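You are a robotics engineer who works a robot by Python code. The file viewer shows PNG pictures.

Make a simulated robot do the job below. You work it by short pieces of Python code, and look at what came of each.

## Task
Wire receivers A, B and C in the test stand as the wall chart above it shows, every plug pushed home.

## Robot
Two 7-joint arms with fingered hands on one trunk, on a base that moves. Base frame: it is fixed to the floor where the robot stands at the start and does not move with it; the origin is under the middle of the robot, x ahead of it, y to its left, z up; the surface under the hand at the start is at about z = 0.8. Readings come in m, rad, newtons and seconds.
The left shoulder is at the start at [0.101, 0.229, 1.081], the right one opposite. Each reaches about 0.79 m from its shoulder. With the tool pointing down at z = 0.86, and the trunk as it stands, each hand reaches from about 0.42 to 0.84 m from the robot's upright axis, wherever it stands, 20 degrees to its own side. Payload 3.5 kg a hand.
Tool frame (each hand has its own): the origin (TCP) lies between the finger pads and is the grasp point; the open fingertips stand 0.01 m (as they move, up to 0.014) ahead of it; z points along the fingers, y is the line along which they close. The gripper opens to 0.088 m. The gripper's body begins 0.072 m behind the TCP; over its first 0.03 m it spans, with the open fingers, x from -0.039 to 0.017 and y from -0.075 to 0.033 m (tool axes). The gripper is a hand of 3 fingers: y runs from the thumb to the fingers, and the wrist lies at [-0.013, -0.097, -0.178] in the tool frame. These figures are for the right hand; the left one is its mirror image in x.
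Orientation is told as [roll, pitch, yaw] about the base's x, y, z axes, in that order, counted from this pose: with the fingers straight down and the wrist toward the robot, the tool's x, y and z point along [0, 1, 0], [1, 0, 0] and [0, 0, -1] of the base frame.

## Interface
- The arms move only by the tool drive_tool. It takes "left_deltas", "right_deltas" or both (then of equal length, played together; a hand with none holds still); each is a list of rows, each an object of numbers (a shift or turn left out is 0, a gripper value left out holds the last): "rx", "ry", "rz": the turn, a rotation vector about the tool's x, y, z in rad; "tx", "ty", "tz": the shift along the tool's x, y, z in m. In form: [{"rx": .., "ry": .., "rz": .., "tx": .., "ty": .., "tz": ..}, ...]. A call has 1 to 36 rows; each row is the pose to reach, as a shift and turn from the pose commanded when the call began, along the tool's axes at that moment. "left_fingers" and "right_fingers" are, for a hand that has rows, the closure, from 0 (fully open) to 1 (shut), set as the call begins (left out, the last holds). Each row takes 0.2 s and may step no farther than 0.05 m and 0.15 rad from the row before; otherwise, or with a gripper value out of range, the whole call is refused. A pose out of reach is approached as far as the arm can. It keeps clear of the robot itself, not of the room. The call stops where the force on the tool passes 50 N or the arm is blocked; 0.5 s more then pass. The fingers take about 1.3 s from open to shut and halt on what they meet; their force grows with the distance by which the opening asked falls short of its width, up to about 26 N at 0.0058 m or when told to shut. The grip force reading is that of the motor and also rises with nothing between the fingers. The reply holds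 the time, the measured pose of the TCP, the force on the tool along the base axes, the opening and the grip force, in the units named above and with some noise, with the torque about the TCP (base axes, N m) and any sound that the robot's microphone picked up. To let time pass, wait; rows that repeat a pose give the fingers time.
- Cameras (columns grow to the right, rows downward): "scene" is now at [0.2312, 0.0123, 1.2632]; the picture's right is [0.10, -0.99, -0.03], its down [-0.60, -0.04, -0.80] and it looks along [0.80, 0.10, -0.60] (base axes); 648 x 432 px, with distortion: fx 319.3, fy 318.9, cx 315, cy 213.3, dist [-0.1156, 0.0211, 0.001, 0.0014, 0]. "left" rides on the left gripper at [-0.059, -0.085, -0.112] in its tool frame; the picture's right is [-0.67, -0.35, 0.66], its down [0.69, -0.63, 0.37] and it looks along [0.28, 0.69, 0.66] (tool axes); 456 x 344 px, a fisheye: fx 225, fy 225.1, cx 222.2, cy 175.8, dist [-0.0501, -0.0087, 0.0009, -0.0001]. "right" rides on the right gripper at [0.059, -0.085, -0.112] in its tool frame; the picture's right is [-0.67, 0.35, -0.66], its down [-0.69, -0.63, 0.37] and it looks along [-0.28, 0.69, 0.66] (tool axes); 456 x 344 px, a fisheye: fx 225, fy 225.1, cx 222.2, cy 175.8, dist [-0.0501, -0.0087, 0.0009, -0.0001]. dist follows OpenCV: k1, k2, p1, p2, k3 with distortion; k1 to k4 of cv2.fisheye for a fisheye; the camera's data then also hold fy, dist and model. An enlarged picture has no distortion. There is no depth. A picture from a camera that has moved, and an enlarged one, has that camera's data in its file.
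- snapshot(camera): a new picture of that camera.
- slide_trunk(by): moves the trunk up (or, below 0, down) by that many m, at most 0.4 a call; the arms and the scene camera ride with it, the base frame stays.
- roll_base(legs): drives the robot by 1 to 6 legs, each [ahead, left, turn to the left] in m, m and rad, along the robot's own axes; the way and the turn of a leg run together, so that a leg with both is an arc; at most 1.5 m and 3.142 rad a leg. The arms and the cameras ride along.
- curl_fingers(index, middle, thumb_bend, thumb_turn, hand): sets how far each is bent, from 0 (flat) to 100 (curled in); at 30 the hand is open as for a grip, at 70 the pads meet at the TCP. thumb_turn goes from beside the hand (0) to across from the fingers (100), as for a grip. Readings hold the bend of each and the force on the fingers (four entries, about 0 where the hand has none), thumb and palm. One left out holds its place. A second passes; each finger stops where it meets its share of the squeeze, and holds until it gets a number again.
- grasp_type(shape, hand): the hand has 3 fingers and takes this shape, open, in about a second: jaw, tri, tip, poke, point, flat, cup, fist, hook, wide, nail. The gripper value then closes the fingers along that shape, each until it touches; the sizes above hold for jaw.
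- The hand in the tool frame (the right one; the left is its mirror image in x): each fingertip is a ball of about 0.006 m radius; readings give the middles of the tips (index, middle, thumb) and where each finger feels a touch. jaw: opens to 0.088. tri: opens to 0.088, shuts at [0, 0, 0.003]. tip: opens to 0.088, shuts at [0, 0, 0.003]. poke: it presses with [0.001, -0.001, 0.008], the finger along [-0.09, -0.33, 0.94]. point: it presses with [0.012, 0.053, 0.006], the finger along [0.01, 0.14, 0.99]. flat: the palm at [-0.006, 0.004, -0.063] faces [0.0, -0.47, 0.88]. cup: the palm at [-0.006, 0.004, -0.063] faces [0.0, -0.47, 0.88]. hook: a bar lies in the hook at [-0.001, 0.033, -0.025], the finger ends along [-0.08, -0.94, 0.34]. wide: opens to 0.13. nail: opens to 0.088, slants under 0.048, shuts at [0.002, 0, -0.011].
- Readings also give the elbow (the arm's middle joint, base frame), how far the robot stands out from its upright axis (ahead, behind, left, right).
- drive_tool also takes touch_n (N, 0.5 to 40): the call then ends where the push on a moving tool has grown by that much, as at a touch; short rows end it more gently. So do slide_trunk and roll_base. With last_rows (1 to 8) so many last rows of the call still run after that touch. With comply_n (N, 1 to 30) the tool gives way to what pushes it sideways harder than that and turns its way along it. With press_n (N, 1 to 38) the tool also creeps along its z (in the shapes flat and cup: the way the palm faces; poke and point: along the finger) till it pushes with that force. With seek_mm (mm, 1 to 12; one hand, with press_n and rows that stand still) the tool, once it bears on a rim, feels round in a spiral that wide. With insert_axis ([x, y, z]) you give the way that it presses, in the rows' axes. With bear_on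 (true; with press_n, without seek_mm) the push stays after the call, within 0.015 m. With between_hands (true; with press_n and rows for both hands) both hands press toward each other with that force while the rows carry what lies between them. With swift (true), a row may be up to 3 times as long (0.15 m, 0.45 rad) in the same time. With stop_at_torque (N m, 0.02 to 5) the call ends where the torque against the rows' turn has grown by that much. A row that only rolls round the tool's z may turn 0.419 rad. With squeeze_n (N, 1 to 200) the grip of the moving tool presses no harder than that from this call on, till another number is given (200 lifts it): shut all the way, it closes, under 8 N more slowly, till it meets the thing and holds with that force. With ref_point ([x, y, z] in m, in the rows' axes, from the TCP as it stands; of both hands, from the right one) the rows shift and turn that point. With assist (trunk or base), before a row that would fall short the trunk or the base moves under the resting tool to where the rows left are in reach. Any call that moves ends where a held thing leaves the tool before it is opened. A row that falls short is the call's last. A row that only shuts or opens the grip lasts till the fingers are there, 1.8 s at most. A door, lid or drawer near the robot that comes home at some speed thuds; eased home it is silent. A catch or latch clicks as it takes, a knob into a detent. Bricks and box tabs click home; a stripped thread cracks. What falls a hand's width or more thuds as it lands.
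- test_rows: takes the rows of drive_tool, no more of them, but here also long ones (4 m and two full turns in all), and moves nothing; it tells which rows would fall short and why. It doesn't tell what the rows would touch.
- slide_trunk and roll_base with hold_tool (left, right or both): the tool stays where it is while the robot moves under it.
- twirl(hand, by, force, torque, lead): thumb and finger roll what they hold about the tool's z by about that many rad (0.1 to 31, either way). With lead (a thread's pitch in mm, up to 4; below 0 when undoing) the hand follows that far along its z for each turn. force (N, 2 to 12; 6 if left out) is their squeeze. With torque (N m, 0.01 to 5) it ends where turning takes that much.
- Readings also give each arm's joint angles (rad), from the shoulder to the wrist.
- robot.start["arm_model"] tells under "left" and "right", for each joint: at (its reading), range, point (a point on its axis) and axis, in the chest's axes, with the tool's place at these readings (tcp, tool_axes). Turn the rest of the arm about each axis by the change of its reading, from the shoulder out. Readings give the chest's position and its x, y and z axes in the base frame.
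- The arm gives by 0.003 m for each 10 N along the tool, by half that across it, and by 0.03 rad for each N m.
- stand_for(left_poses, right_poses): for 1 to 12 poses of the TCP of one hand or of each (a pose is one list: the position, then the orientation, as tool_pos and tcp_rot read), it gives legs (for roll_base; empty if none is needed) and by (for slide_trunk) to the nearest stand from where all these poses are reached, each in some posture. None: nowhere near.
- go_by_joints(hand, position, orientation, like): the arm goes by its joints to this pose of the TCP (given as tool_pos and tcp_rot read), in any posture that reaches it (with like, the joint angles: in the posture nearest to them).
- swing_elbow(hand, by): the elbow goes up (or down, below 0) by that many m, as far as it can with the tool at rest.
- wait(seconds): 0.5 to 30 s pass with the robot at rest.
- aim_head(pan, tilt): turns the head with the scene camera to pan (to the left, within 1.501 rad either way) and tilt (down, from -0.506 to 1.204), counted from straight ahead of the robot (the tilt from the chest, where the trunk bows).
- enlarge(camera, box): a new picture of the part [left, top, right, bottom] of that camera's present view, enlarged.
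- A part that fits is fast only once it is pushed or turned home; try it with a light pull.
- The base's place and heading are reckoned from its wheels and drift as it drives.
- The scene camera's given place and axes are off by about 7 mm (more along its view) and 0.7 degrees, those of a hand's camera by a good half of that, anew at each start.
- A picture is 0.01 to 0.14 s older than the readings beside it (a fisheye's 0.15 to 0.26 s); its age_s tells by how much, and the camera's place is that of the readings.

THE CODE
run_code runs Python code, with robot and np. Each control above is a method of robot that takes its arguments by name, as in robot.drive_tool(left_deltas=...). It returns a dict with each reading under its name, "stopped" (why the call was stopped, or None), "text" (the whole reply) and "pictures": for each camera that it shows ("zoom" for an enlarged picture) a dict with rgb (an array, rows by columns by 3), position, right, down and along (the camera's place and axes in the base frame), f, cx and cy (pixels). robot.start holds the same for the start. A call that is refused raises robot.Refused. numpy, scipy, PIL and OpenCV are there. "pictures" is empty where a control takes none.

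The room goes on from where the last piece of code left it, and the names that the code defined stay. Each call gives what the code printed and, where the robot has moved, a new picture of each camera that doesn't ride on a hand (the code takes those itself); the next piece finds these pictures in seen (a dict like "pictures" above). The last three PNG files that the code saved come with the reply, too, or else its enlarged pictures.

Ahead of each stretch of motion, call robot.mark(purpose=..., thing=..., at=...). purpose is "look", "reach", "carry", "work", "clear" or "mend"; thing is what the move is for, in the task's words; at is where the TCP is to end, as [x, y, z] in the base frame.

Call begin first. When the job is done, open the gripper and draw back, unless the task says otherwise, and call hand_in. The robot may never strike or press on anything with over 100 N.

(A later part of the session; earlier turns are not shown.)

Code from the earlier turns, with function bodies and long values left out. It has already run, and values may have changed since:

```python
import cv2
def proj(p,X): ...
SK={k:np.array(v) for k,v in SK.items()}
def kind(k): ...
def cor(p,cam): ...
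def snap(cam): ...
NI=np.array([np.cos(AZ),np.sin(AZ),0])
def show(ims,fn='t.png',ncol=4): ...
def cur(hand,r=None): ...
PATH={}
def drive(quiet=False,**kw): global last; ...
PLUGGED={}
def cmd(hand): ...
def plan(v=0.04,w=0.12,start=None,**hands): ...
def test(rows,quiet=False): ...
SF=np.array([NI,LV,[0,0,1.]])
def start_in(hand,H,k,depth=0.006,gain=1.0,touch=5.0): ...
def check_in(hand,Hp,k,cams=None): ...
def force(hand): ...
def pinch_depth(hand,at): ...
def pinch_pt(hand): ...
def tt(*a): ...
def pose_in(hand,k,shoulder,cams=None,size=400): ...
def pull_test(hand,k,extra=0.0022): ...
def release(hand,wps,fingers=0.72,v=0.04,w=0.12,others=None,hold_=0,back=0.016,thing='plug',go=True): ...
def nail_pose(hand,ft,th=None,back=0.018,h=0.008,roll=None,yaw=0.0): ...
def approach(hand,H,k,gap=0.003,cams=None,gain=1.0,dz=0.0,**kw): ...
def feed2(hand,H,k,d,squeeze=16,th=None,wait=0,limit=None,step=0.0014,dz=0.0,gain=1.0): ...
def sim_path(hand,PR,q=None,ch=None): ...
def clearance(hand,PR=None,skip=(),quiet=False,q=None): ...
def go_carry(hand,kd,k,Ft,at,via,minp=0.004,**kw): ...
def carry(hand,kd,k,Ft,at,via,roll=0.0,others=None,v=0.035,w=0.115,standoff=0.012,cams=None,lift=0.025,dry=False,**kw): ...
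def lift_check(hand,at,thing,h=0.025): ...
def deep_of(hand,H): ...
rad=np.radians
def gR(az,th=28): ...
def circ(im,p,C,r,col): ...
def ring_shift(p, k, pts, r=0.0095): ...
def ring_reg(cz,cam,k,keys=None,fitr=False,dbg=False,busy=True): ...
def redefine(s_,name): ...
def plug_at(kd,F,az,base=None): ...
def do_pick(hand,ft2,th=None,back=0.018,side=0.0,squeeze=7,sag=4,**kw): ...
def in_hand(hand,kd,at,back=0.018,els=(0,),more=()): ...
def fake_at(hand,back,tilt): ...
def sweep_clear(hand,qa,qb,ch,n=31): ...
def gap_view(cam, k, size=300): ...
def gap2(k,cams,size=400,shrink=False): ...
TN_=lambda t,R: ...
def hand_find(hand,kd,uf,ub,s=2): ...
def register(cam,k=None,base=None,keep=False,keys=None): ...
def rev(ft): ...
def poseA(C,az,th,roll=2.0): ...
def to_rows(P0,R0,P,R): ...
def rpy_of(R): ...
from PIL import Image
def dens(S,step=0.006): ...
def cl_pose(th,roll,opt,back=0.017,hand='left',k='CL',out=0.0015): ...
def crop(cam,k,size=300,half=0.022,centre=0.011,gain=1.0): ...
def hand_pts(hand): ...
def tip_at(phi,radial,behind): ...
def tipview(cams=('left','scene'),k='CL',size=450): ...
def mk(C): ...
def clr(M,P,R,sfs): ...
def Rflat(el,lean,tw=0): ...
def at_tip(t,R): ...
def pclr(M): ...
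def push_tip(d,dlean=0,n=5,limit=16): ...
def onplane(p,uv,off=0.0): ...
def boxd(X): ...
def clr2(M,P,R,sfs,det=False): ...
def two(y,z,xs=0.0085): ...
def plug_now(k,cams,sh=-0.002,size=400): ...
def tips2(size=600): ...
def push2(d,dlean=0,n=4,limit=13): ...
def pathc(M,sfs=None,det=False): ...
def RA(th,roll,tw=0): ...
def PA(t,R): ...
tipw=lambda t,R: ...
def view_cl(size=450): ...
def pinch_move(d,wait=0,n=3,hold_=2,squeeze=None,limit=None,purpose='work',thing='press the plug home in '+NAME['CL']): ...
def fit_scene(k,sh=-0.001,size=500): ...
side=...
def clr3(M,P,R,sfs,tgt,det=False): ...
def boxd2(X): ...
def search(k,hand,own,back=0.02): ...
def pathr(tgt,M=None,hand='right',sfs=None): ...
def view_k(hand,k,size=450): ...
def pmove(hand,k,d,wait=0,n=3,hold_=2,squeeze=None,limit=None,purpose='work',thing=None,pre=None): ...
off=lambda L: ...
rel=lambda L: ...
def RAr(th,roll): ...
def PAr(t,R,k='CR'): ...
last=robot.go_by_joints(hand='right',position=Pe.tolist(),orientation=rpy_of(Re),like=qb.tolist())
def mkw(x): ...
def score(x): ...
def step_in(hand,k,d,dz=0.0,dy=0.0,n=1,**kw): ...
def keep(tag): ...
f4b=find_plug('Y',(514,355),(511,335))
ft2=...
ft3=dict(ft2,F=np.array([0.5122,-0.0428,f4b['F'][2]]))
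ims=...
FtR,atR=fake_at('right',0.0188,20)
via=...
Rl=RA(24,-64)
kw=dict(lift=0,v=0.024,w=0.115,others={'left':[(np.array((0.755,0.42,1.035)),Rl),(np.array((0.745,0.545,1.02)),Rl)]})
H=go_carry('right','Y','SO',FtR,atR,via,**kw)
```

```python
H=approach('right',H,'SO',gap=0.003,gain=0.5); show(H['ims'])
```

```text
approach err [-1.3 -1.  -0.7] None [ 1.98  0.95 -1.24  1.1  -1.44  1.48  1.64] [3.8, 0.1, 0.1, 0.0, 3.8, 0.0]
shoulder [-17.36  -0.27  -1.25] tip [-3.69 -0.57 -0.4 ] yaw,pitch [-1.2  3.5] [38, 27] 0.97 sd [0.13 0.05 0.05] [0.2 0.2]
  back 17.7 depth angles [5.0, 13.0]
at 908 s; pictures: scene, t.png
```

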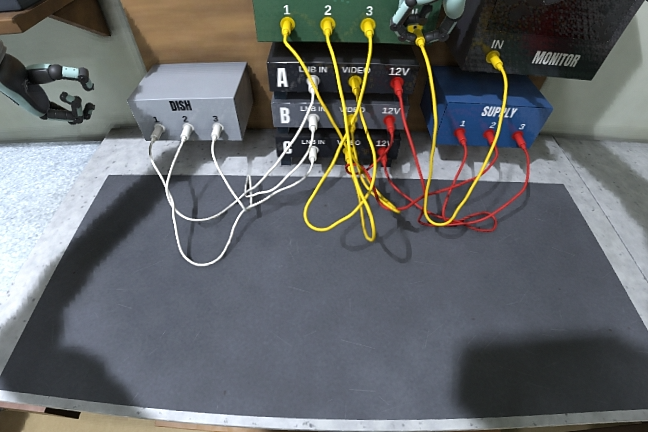

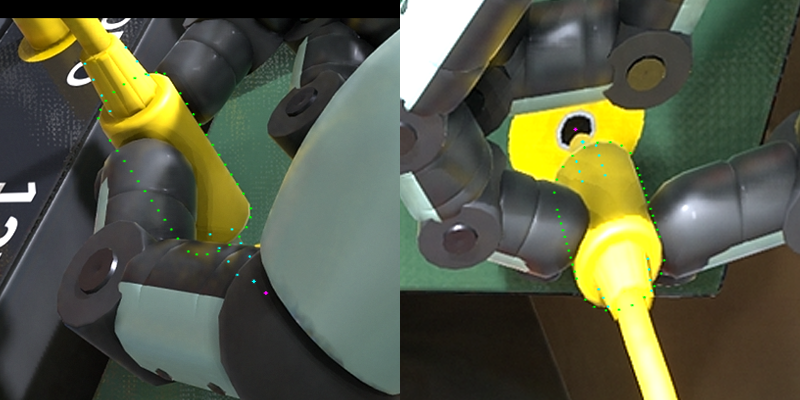

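```python
Hp=start_in('right',H,'SO',depth=0.007,gain=0.9)
H=check_in('right',Hp,'SO'); print('back %.1f'%((H['F']-pinch_pt('right'))@H['a']*1e3),pinch_depth('right',cur('right')[1].T@H['a'])); show(H['ims'])
```

```text
start_in moved [11.   0.3  2.2] wanted [10.7 -0.1  2.1] None F [-1.1  0.2 -1. ] [6.9, 0.1, 0.0, 0.1, 7.2, 0.0] None
shoulder [-9.17  0.68 -0.13] tip [ 4.51  0.84 -0.85] yaw,pitch [ 0.7 -3. ] [39, 29] 0.85 sd [0.16 0.06 0.05] [0.2 0.2]
back 15.5 [19.0, 30.0]
at 910 s; pictures: scene, t.png
```

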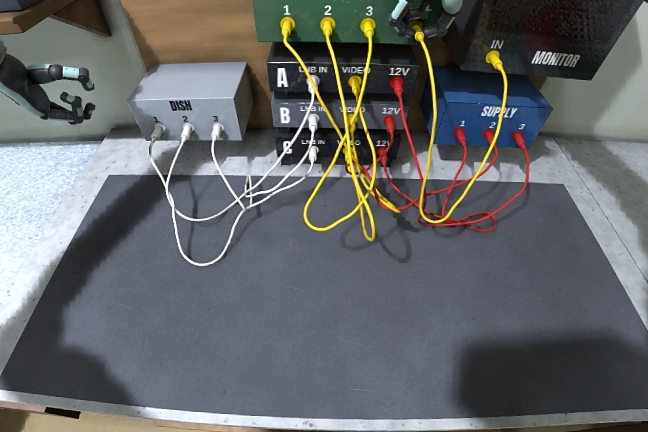

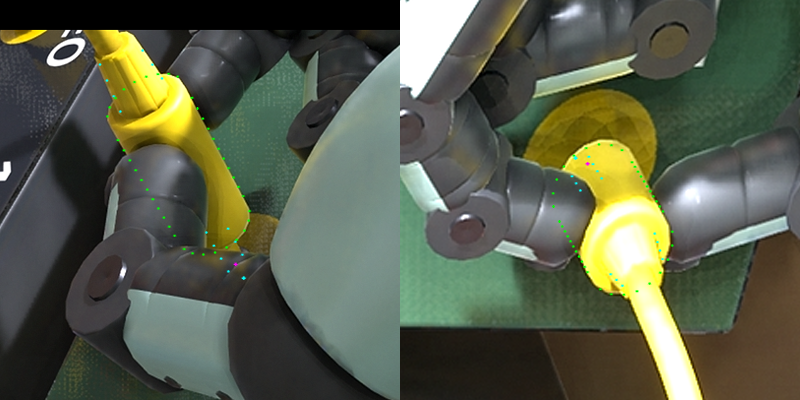

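```python
H=feed2('right',H,'SO',0.008,squeeze=16,th=29,wait=1,dz=-0.0007,gain=0.7); print(deep_of('right',H)); show(H['ims'])
```

```text
feed: lat [-0.5 -0.7] moved [ 2.7  1.  -0.8] None F [-10.6   0.4  -2.9] [16.8, 0.0, 0.0, 0.1, 17.6, 0.0]  None
shoulder [-4.95  0.26  0.42] tip [ 8.74 -0.02  0.11] yaw,pitch [-1.2 -1.3] [36, 18] 0.98 sd [0.15 0.11 0.07] [0.3 0.2]
  pinch 16.9 behind shoulder; depth angles [25.0, 35.0]
-1.0
at 912 s; pictures: scene, t.png
```

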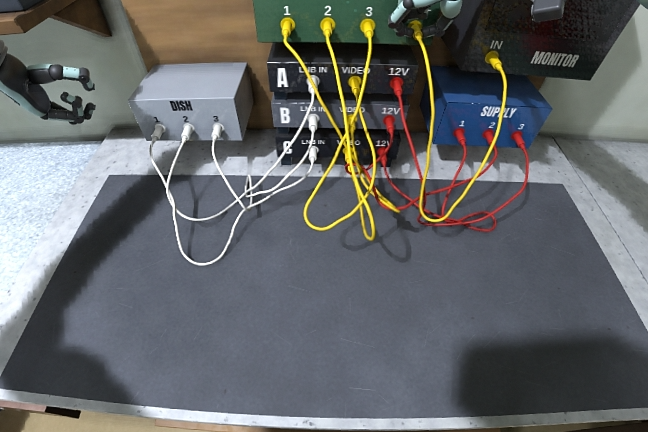

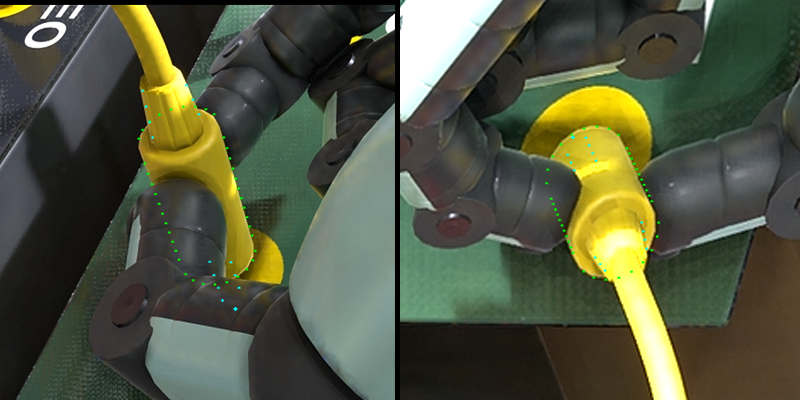

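```python
H=feed2('right',H,'SO',0.0078,squeeze=20,wait=0,limit=12,dz=-0.0006); ims=H['ims']
if H['snap'] and (H['F']-SK['SO'])@NI>-0.0008:
    pull_test('right','SO',extra=0.002); H=pose_in('right','SO',-0.0003); ims=ims+H['ims']; PLUGGED['SO']='Y4b'
show(ims,ncol=2); print(PLUGGED.get('SO'))
```

```text
feed: lat [-0.6 -0.8] moved [ 5.9 -1.7 -0.6] None F [-16.8   1.5  -0.4] [22.3, 0.0, 0.0, 0.0, 21.2, 0.0] SNAP snap
shoulder [-0.67  1.01 -0.28] tip [13.03  1.43 -0.4 ] yaw,pitch [ 1.7 -0.5] [39, 27] 0.91 sd [0.16 0.08 0.06] [0.2 0.2]
  pinch 15.2 behind shoulder; depth angles [20.0, 27.0]
pull: pre 7.1 cmd 11.1 moved [-3.7 -0.4  0.5] F [ 2.1 -1.9 -1.4] [16.2, 0.0, 0.0, 0.1, 18.1, 0.0] None
shoulder [-0.59  0.56 -0.14] tip [13.07  1.65 -0.29] yaw,pitch [ 4.6 -0.6] [33, 26] 0.97 sd [0.15 0.07 0.05] [0.2 0.2]
  pinch 17.5 behind shoulder; depth angles [27.0, 46.0]
Y4b
at 916 s; pictures: scene, t.png
```

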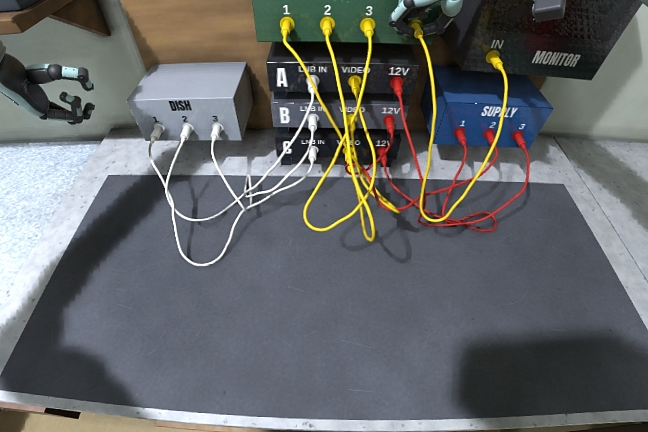

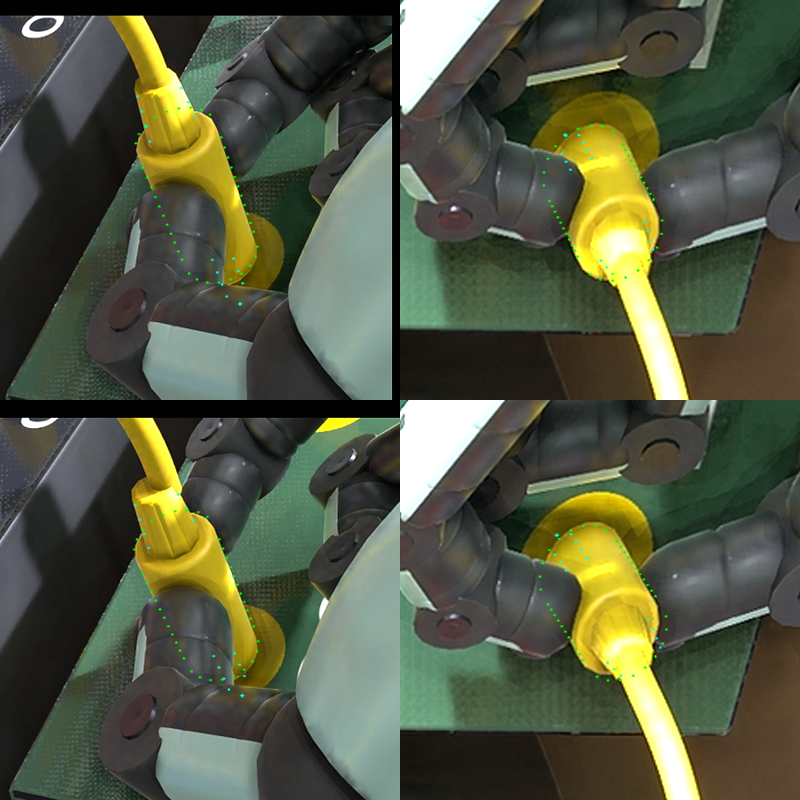

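```python
v=snap('left'); print(proj(cor(v,'left'),np.array([SK['SO'],SK['S3'],SK['S1'],SK['MI']])))
ims=[cv2.resize(v['rgb'].astype(np.uint8),None,fx=1.3,fy=1.3)]
for k in ('SO',):
    try: ims.append(side('left',k,size=450,half=0.04,gain=1.2))
    except Exception as e: print(k,e)
ims+=[crop('scene','SO',size=450),crop('right','SO',size=450,gain=1.2)]
show(ims,ncol=2); print(last['right_fingertips'],np.round(force('right'),1))
```

```text
[[362.5661 350.7782]
 [364.7816 344.2751]
 [369.7552 327.6838]
 [354.2588 351.5193]]
[[0.0031, 0.0073, -0.0103], [-0.0066, -0.0018, -0.0491], [0.001, -0.0119, -0.0109]] [ 2.1 -1.9 -1.4]
at 916 s; pictures: t.png
```

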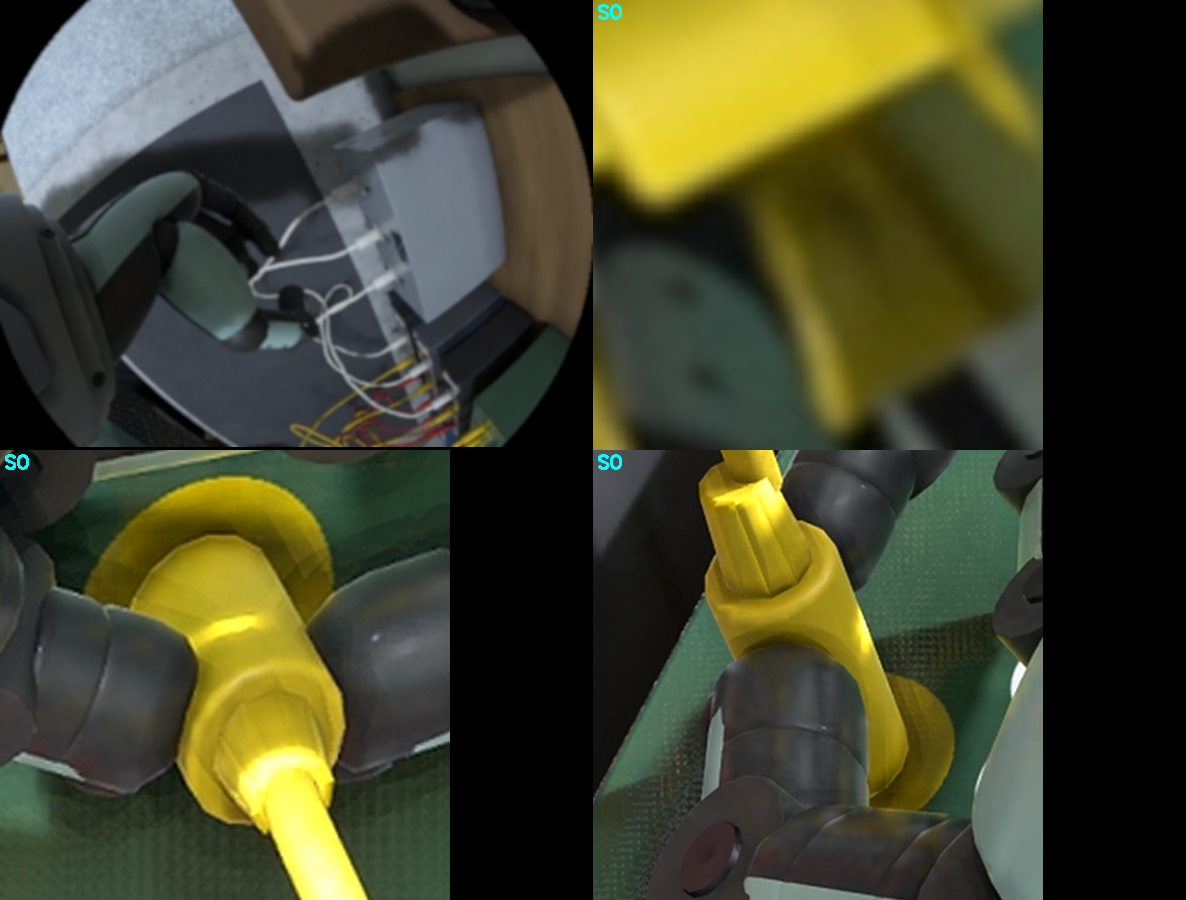

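```python
ims=view_k('right','SO')
ims2=[crop('scene','SO',size=450), crop('right','SO',size=450)]
show(ims+ims2) if False else None
im=np.vstack([np.hstack(ims),np.hstack(ims2)])
from PIL import Image
Image.fromarray(im).save('so.png')
print(np.round(force('right'),1), SF, NI)
```

```text
tips rel socket [[-18.9, 9.5, 1.1], [-17.2, -9.7, 2.6]] [16.2, 0.0, 0.0, 0.1, 18.1, 0.0] [[0.0007, 0.0025, -0.0061], None, [-0.0007, -0.0088, -0.0063]]
[ 2.1 -1.9 -1.4] [[ 0.9986  0.0533  0.    ]
 [-0.0533  0.9986  0.    ]
 [ 0.      0.      1.    ]] [0.9986 0.0533 0.    ]
at 916 s; pictures: so.png
```

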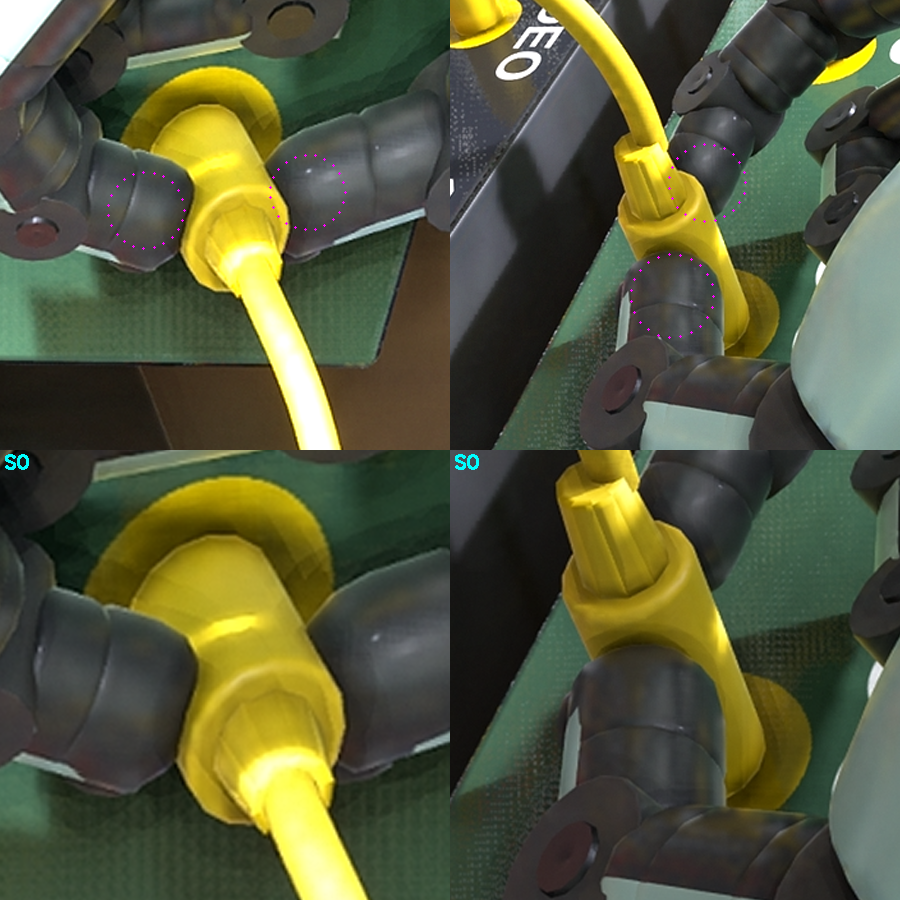

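```python
p0=SF@(pinch_pt('right')-SK['SO'])*1e3; print(np.round(p0,1))
pmove('right','SO',(7,+0.5,-0.8),n=5)
ims=gap2('SO',['right','scene'],size=450)
show(ims,ncol=2)
```

```text
[-18.   -0.1   1.8]
None F [-13.3  -1.4  -3. ] heard None pinch [-17.2  -0.3   1.6] [31.0, 44.0] [20.7, 0.1, 0.0, 0.1, 22.1, 0.0]
SO [-0.2  0.2  0.3] yaw -0.8 pitch -0.6 inl 0.76 | [-0.6  0.1 -0.1] yaw -1.0 pitch -1.3 inl 0.69
at 918 s; pictures: scene, t.png
```

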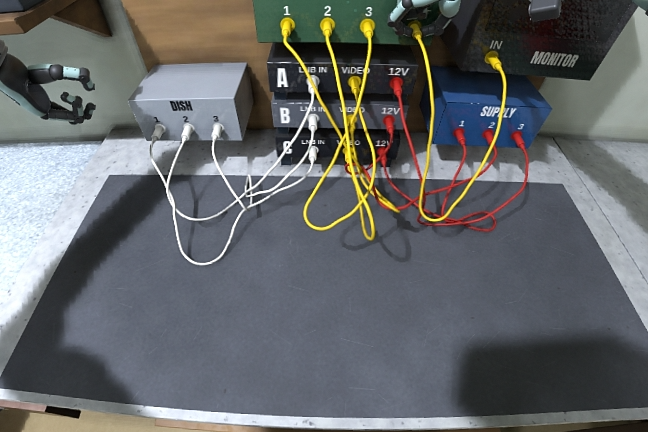

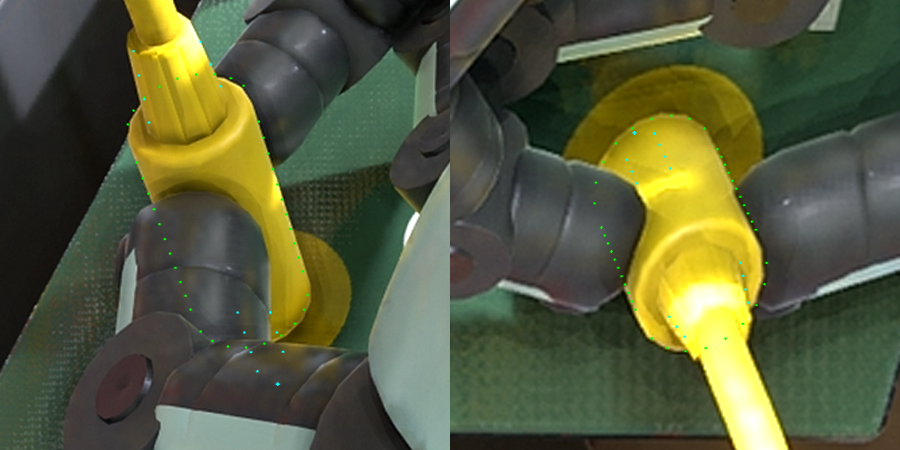

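```python
PR,RR=cur('right'); PL,RL=cur('left')
print(np.round(PR,3),np.round(RR,2),np.round(PL,3),np.round(RL,2))
print({k:np.round(v,3).tolist() for k,v in SK.items()})
print(last['right_elbow'] if 'right_elbow' in last else [k for k in last.keys()])
```

```text
[0.847 0.117 1.069] [[-0.88 -0.06  0.48]
 [-0.05  1.    0.03]
 [-0.48  0.   -0.88]] [0.744 0.544 1.022] [[-0.9  -0.02  0.44]
 [-0.41  0.44 -0.8 ]
 [-0.18 -0.9  -0.4 ]]
{'S1': [0.848, 0.29, 1.076], 'S2': [0.851, 0.235, 1.076], 'S3': [0.854, 0.18, 1.076], 'SO': [0.857, 0.115, 1.076], 'MI': [0.864, -0.01, 1.04], 'D1': [0.834, 0.534, 0.901], 'D2': [0.837, 0.479, 0.901], 'D3': [0.84, 0.424, 0.901], 'P1': [0.864, -0.005, 0.9], 'P2': [0.867, -0.06, 0.9], 'P3': [0.87, -0.115, 0.9], 'AL': [0.85, 0.255, 0.99], 'AV': [0.853, 0.19, 0.99], 'AR': [0.857, 0.125, 0.99], 'BL': [0.85, 0.255, 0.92], 'BV': [0.853, 0.19, 0.92], 'BR': [0.857, 0.125, 0.92], 'CL': [0.85, 0.255, 0.85], 'CV': [0.853, 0.19, 0.85], 'CR': [0.857, 0.125, 0.85]}
[0.554, -0.1432, 1.1495]
at 918 s; pictures: none, as the robot has not moved
```

```python
PRc,RRc=cmd('right'); PLc,RLc=cmd('left')
wR=[(np.array([0.785,0.10,1.125]),RRc),(np.array([0.66,-0.10,1.10]),RRc)]
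wL=[(np.array([0.62,0.50,1.03]),RLc)]
rows=release('right',wR,others={'left':wL})
print({k:len(v) for k,v in rows.items()})
test(rows)
print(pathr('SO',hand='right'))
print(np.round(np.array(PATH['right'][0]),3))
```

```text
{'right_deltas': 13, 'left_deltas': 13}
{'right_deltas': 13, 'left_deltas': 13} every row is in reach
{'box': 17, 'mat': 282, 'plug': 22, 'Y1': 25}
[[ 0.838  0.117  1.08 ]
 [ 0.819  0.113  1.101]
 [ 0.792  0.104  1.123]
 [ 0.762  0.085  1.125]
 [ 0.737  0.059  1.124]
 [ 0.715  0.03   1.122]
 [ 0.697 -0.001  1.119]
 [ 0.683 -0.033  1.114]
 [ 0.67  -0.066  1.108]
 [ 0.663 -0.09   1.102]
 [ 0.66  -0.1    1.1  ]]
at 918 s; pictures: scene
```

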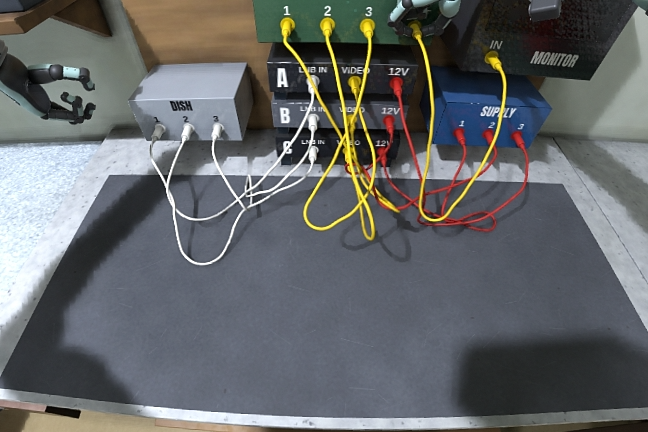

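```python
robot.mark(purpose='clear',thing='let go of the SELECTOR OUT plug and draw both hands back',at=[0.66,-0.10,1.10])
r=drive(**rows,right_fingers=0.72,left_fingers=0.72)
print(r['stopped'], r.get('heard'))
ims=[crop('scene',k,size=300) for k in ['S1','S2','S3','SO','MI','AL','AV','AR']]
show(ims,ncol=4)
```

```text
t=921.3 stopped=None
 L P[0.6202, 0.4999, 1.0314] rot[-0.415, 1.117, 1.625] F[0.6, -0.1, -0.3] w=0.0240 g=0.1 q[1.47, 1.96, -0.94, 2.13, -1.37, 1.31, -1.02] el[0.27, 0.72, 1.16]
 R P[0.6591, -0.0995, 1.0994] rot[-0.503, -0.002, 1.634] F[0.1, -0.5, -0.4] w=0.0249 g=0.0 q[1.74, 1.9, -1.04, 1.85, -1.14, 1.42, 1.43] el[0.34, -0.31, 1.16]
 left joints allow a turn about the tool's z of: [1.222, -6.283] | right joints allow a turn about the tool's z of: [0.873, -5.061]
None None
Traceback (most recent call last):
  File "code508", line 4, in <module>
    ims=[crop('scene',k,size=300) for k in ['S1','S2','S3','SO','MI','AL','AV','AR']]
         ~~~~^^^^^^^^^^^^^^^^^^^^
  File "code395", line 2, in crop
    cz=ring_reg(register(cam,k),cam,k,keys=[k]); b=cz(SK[k],raw=True); L=np.linalg.norm(SK[k]-np.array(b['position']))
                ~~~~~~~~^^^^^^^
  File "code352", line 3, in register
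    return ring_reg(cz,cam,k) if k is not None else cz
           ~~~~~~~~^^^^^^^^^^
IndexError: only integers, slices (`:`), ellipsis (`...`), numpy.newaxis (`None`) and integer or boolean arrays are valid indices
at 921 s; pictures: scene, 8506_zoom.png
```

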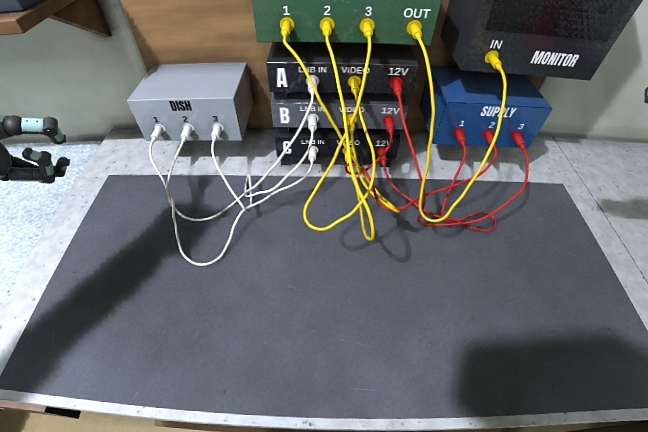

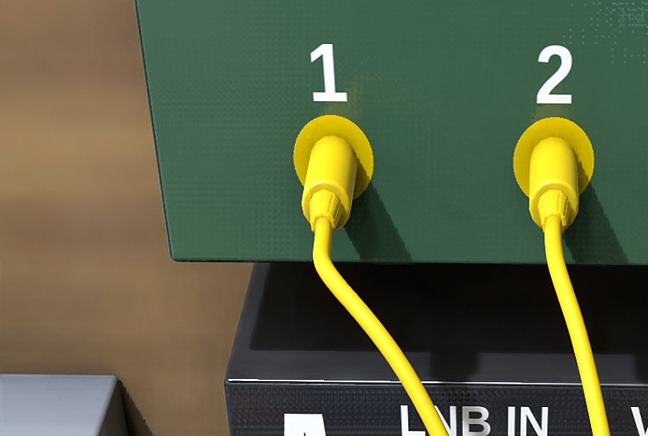

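```python
def Z(box):
    return robot.enlarge(camera='scene',box=box)['pictures']['zoom']['rgb']
a=Z([255,0,435,120]); b=Z([255,100,435,220]); c=Z([400,20,580,200]); d=Z([120,90,330,230])
show([a,b],fn='a.png',ncol=2); show([c,d],fn='b.png',ncol=2)
```

```text
        for A_,B_,r_ in [(a,b,r*(0.7 if q==k else 1)) for a,b,r in occ]+bodies:
            e,ss=seg_dist(o,dd,A_,B_); ok&=~((e<r_)&(ss<dl+0.002))
        if ok.sum()>=5: V.append((q,p,E,ok,score_img(p,kind(q))))
    if not V: return cz
    v=np.zeros(4)
at 921 s; pictures: a.png, b.png
```

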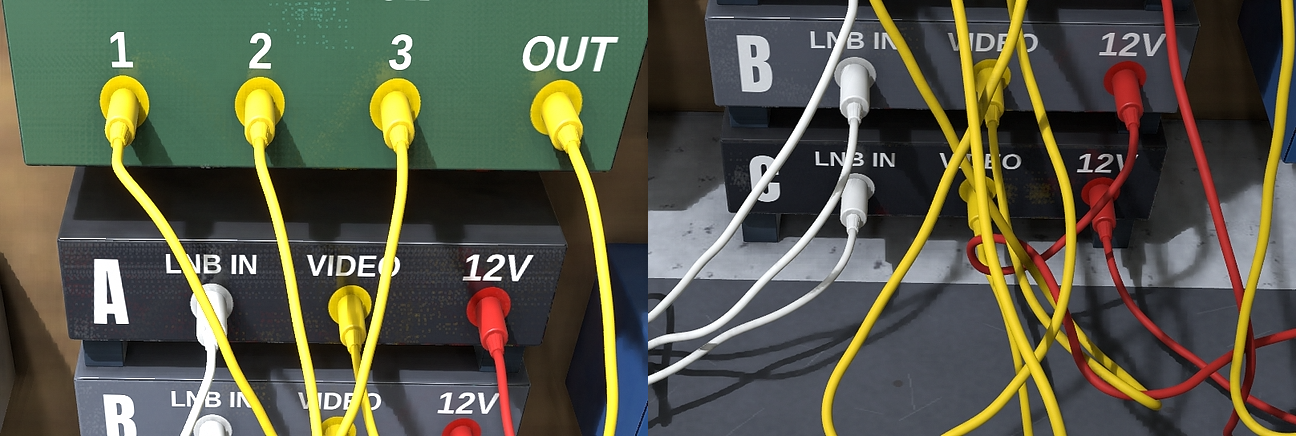

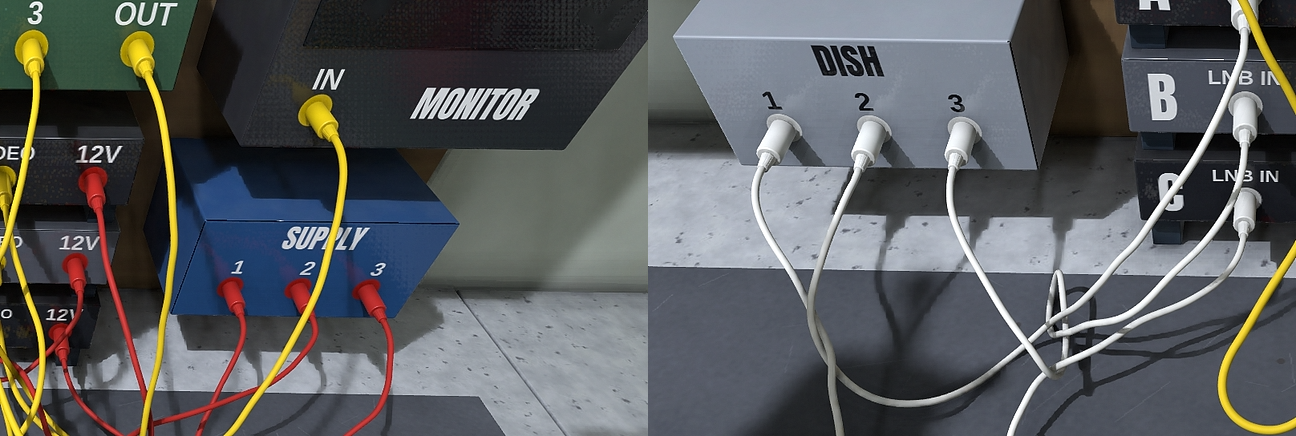

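```python
import linecache,re
hits=[]
for fn,ent in list(linecache.cache.items()):
    if str(fn).startswith('code') and len(ent)>2:
        for l in ent[2]:
            if re.search(r'\bRR\s*=|\bRR\[.*\]\s*=|RR\.update',l) : hits.append((fn,l.strip()[:220]))
for h in hits[-14:]: print(h)
a=Z([285,130,425,250]); b=Z([400,130,545,245])
show([a,b],fn='a.png',ncol=2)
sl=robot.snapshot(camera='left')['pictures']['left']['rgb']; sr=robot.snapshot(camera='right')['pictures']['right']['rgb']
show([cv2.resize(sl,None,fx=1.5,fy=1.5),cv2.resize(sr,None,fx=1.5,fy=1.5)],fn='b.png',ncol=2)
```

```text
('code10', "O=np.array([o['o'] for o in OBS]); RR=np.array([o['R'] for o in OBS]); D=np.array([o['d'] for o in OBS]); S=np.array([o['sig'] for o in OBS])")
('code24', "O=np.array([o['o'] for o in OBS]); RR=np.array([o['R'] for o in OBS]); D=np.array([o['d'] for o in OBS]); S=np.array([o['sig'] for o in OBS])")
('code284', "RR={'Y':0.0095,'R':0.0095,'W':0.0095}")
('code285', 'RR.update(Y=0.0104,R=0.0101)')
('code286', "RR['W']=0.0101")
('code506', "PR,RR=cur('right'); PL,RL=cur('left')")
at 921 s; pictures: a.png, b.png
```

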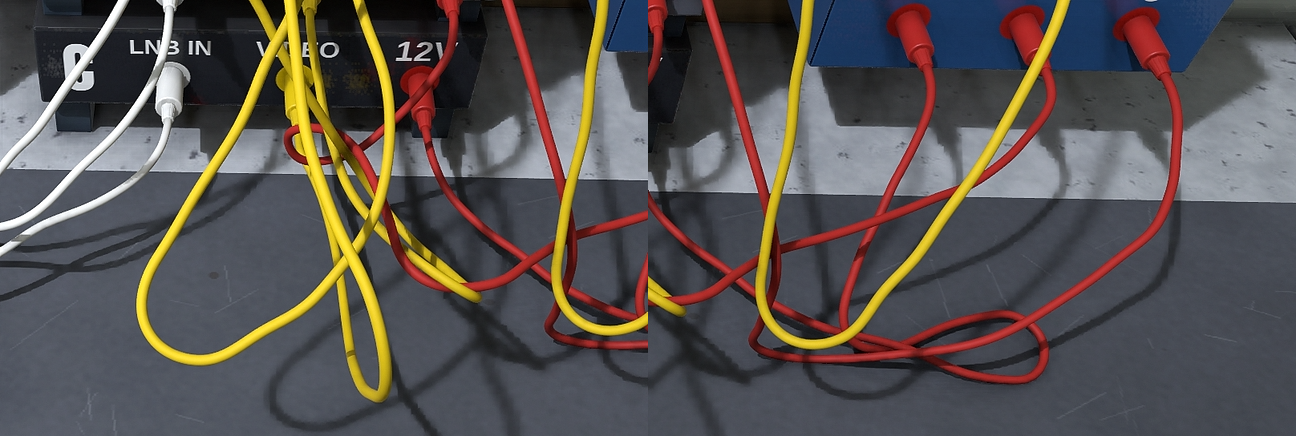

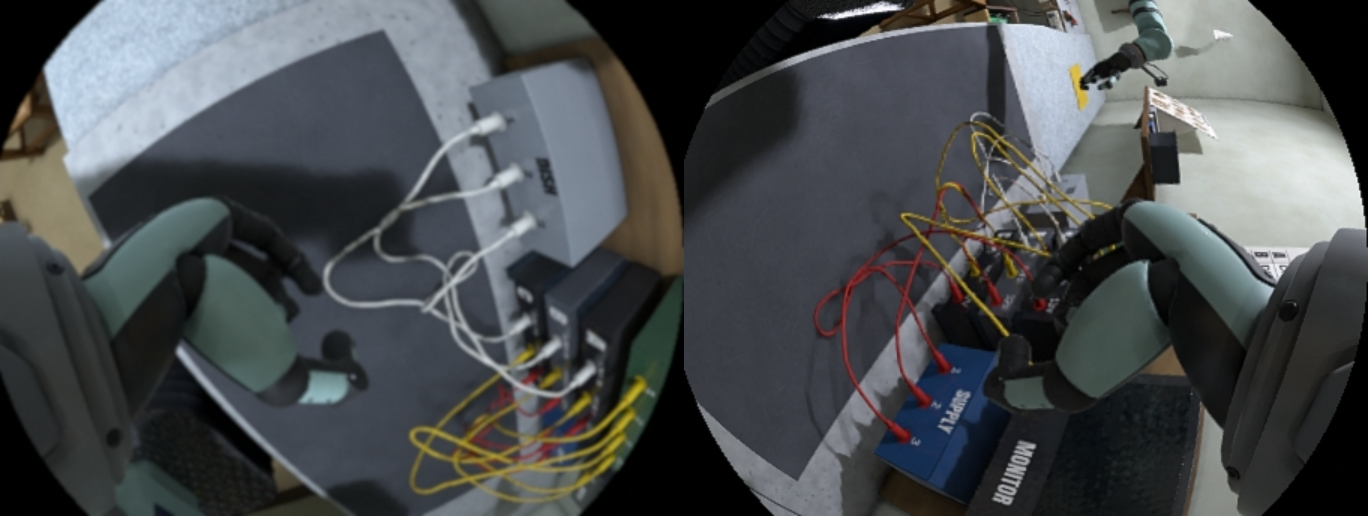

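```python
RR={'Y':0.0104,'R':0.0101,'W':0.0101}
ims=[]
for k in ['S1','S2','S3','SO','MI','AL','AV','AR','P1','D1','BL','BV','BR','P2','D2','CL','CV','CR','P3','D3']:
    try: ims.append(crop('scene',k,size=260,gain=1.15 if kind(k)!='W' else 1.0))
    except Exception as e: print(k,e)
show(ims,fn='a.png',ncol=5)
ims=[]
for cam,k in [('left','S1'),('left','S2'),('left','S3'),('left','SO'),('left','AV'),('left','BV'),('left','CV'),('right','CV')]:
    try: ims.append(side(cam,k,size=320))
    except Exception as e: print(k,e)
show(ims,fn='b.png',ncol=4)
```

```text
at 921 s; pictures: a.png, b.png
```

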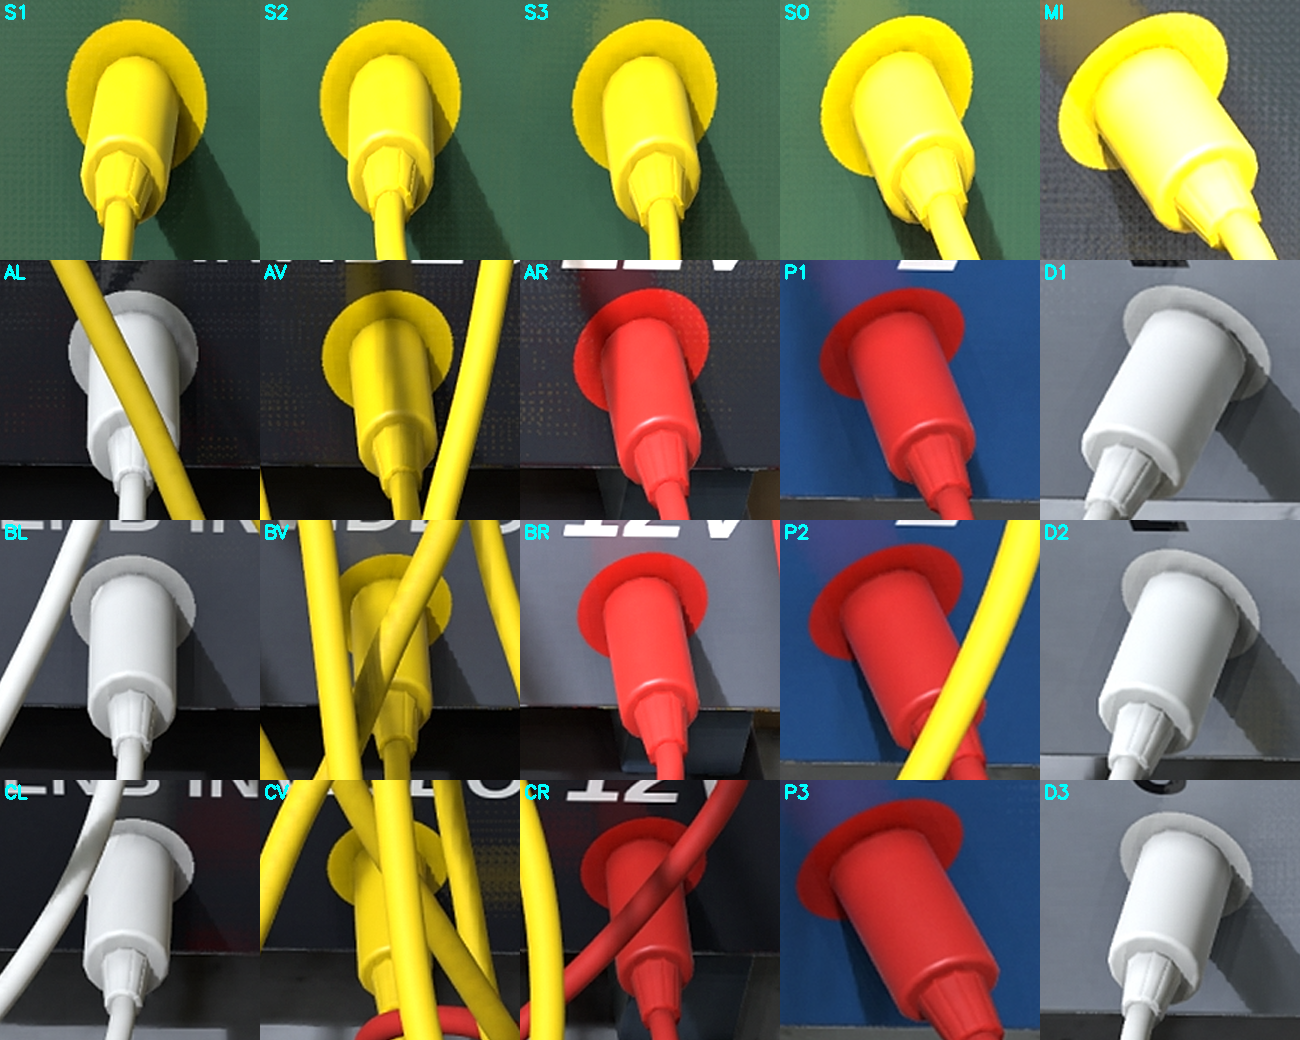

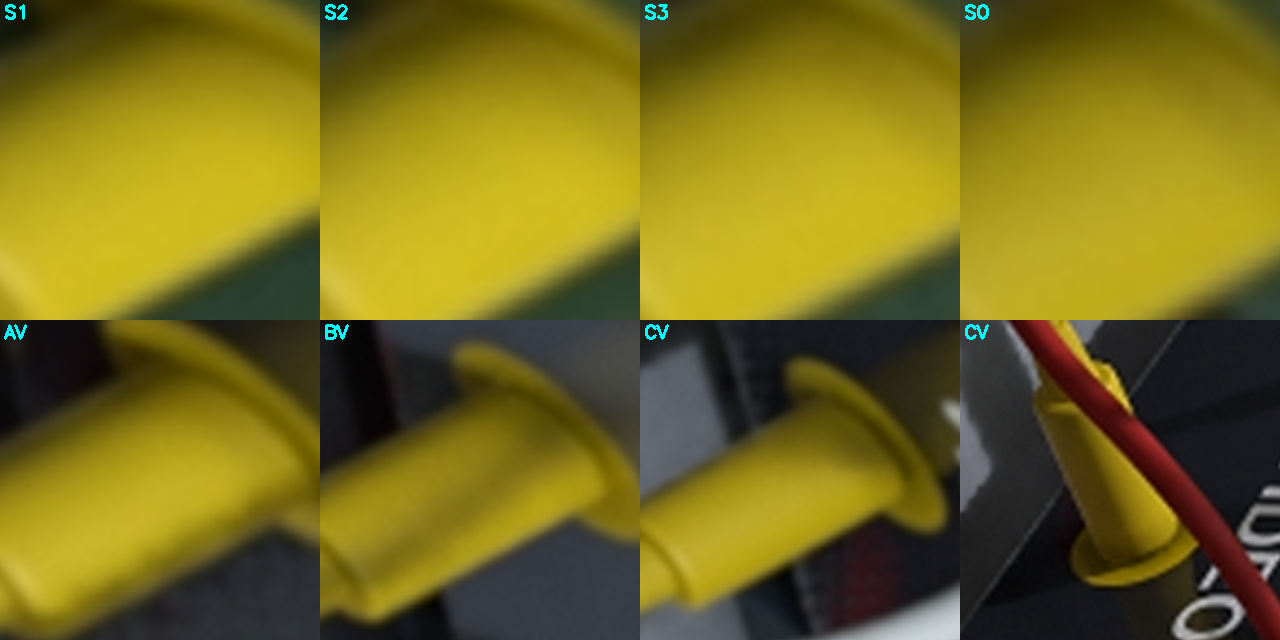

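```python
PRc,RRc=cmd('right'); PLc,RLc=cmd('left')
rows=plan(v=0.025,right=[(np.array([0.59,-0.17,1.08]),RRc)],left=[(np.array([0.55,0.47,1.03]),RLc)])
if test(rows):
    robot.mark(purpose='clear',thing='open both hands and keep them clear of the test stand',at=[0.59,-0.17,1.08])
    r=drive(**rows,right_fingers=0.0,left_fingers=0.0)
    print(r['stopped'],r.get('heard'))
```

```text
{'right_deltas': 6, 'left_deltas': 6} every row is in reach
t=923.0 stopped=None
 L P[0.5514, 0.4703, 1.0296] rot[-0.415, 1.117, 1.625] F[-0.5, 0.4, -0.2] w=0.0823 g=0.1 q[1.55, 2.15, -0.97, 2.4, -1.26, 1.21, -0.92] el[0.21, 0.72, 1.18]
 R P[0.5898, -0.1707, 1.0797] rot[-0.503, -0.002, 1.634] F[0.3, -0.5, -0.1] w=0.0772 g=0.0 q[1.76, 2.23, -1.2, 1.94, -0.99, 1.49, 1.12] el[0.24, -0.31, 1.17]
 left joints allow a turn about the tool's z of: [0.349, -3.84] | right joints allow a turn about the tool's z of: [1.047, -2.967]
None None
at 923 s; pictures: scene
```

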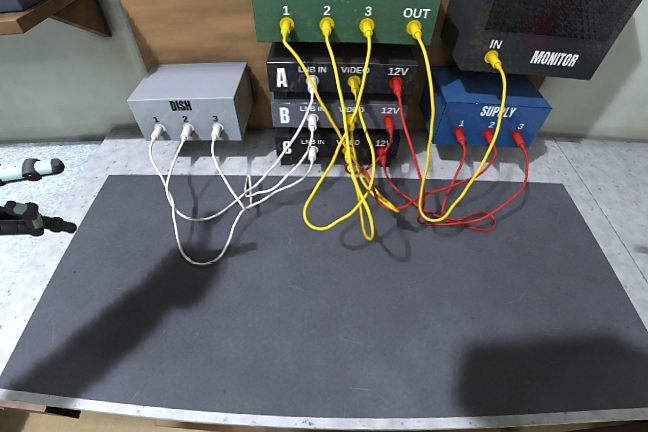

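Request:
hand_in()

```text
Handed in.
```

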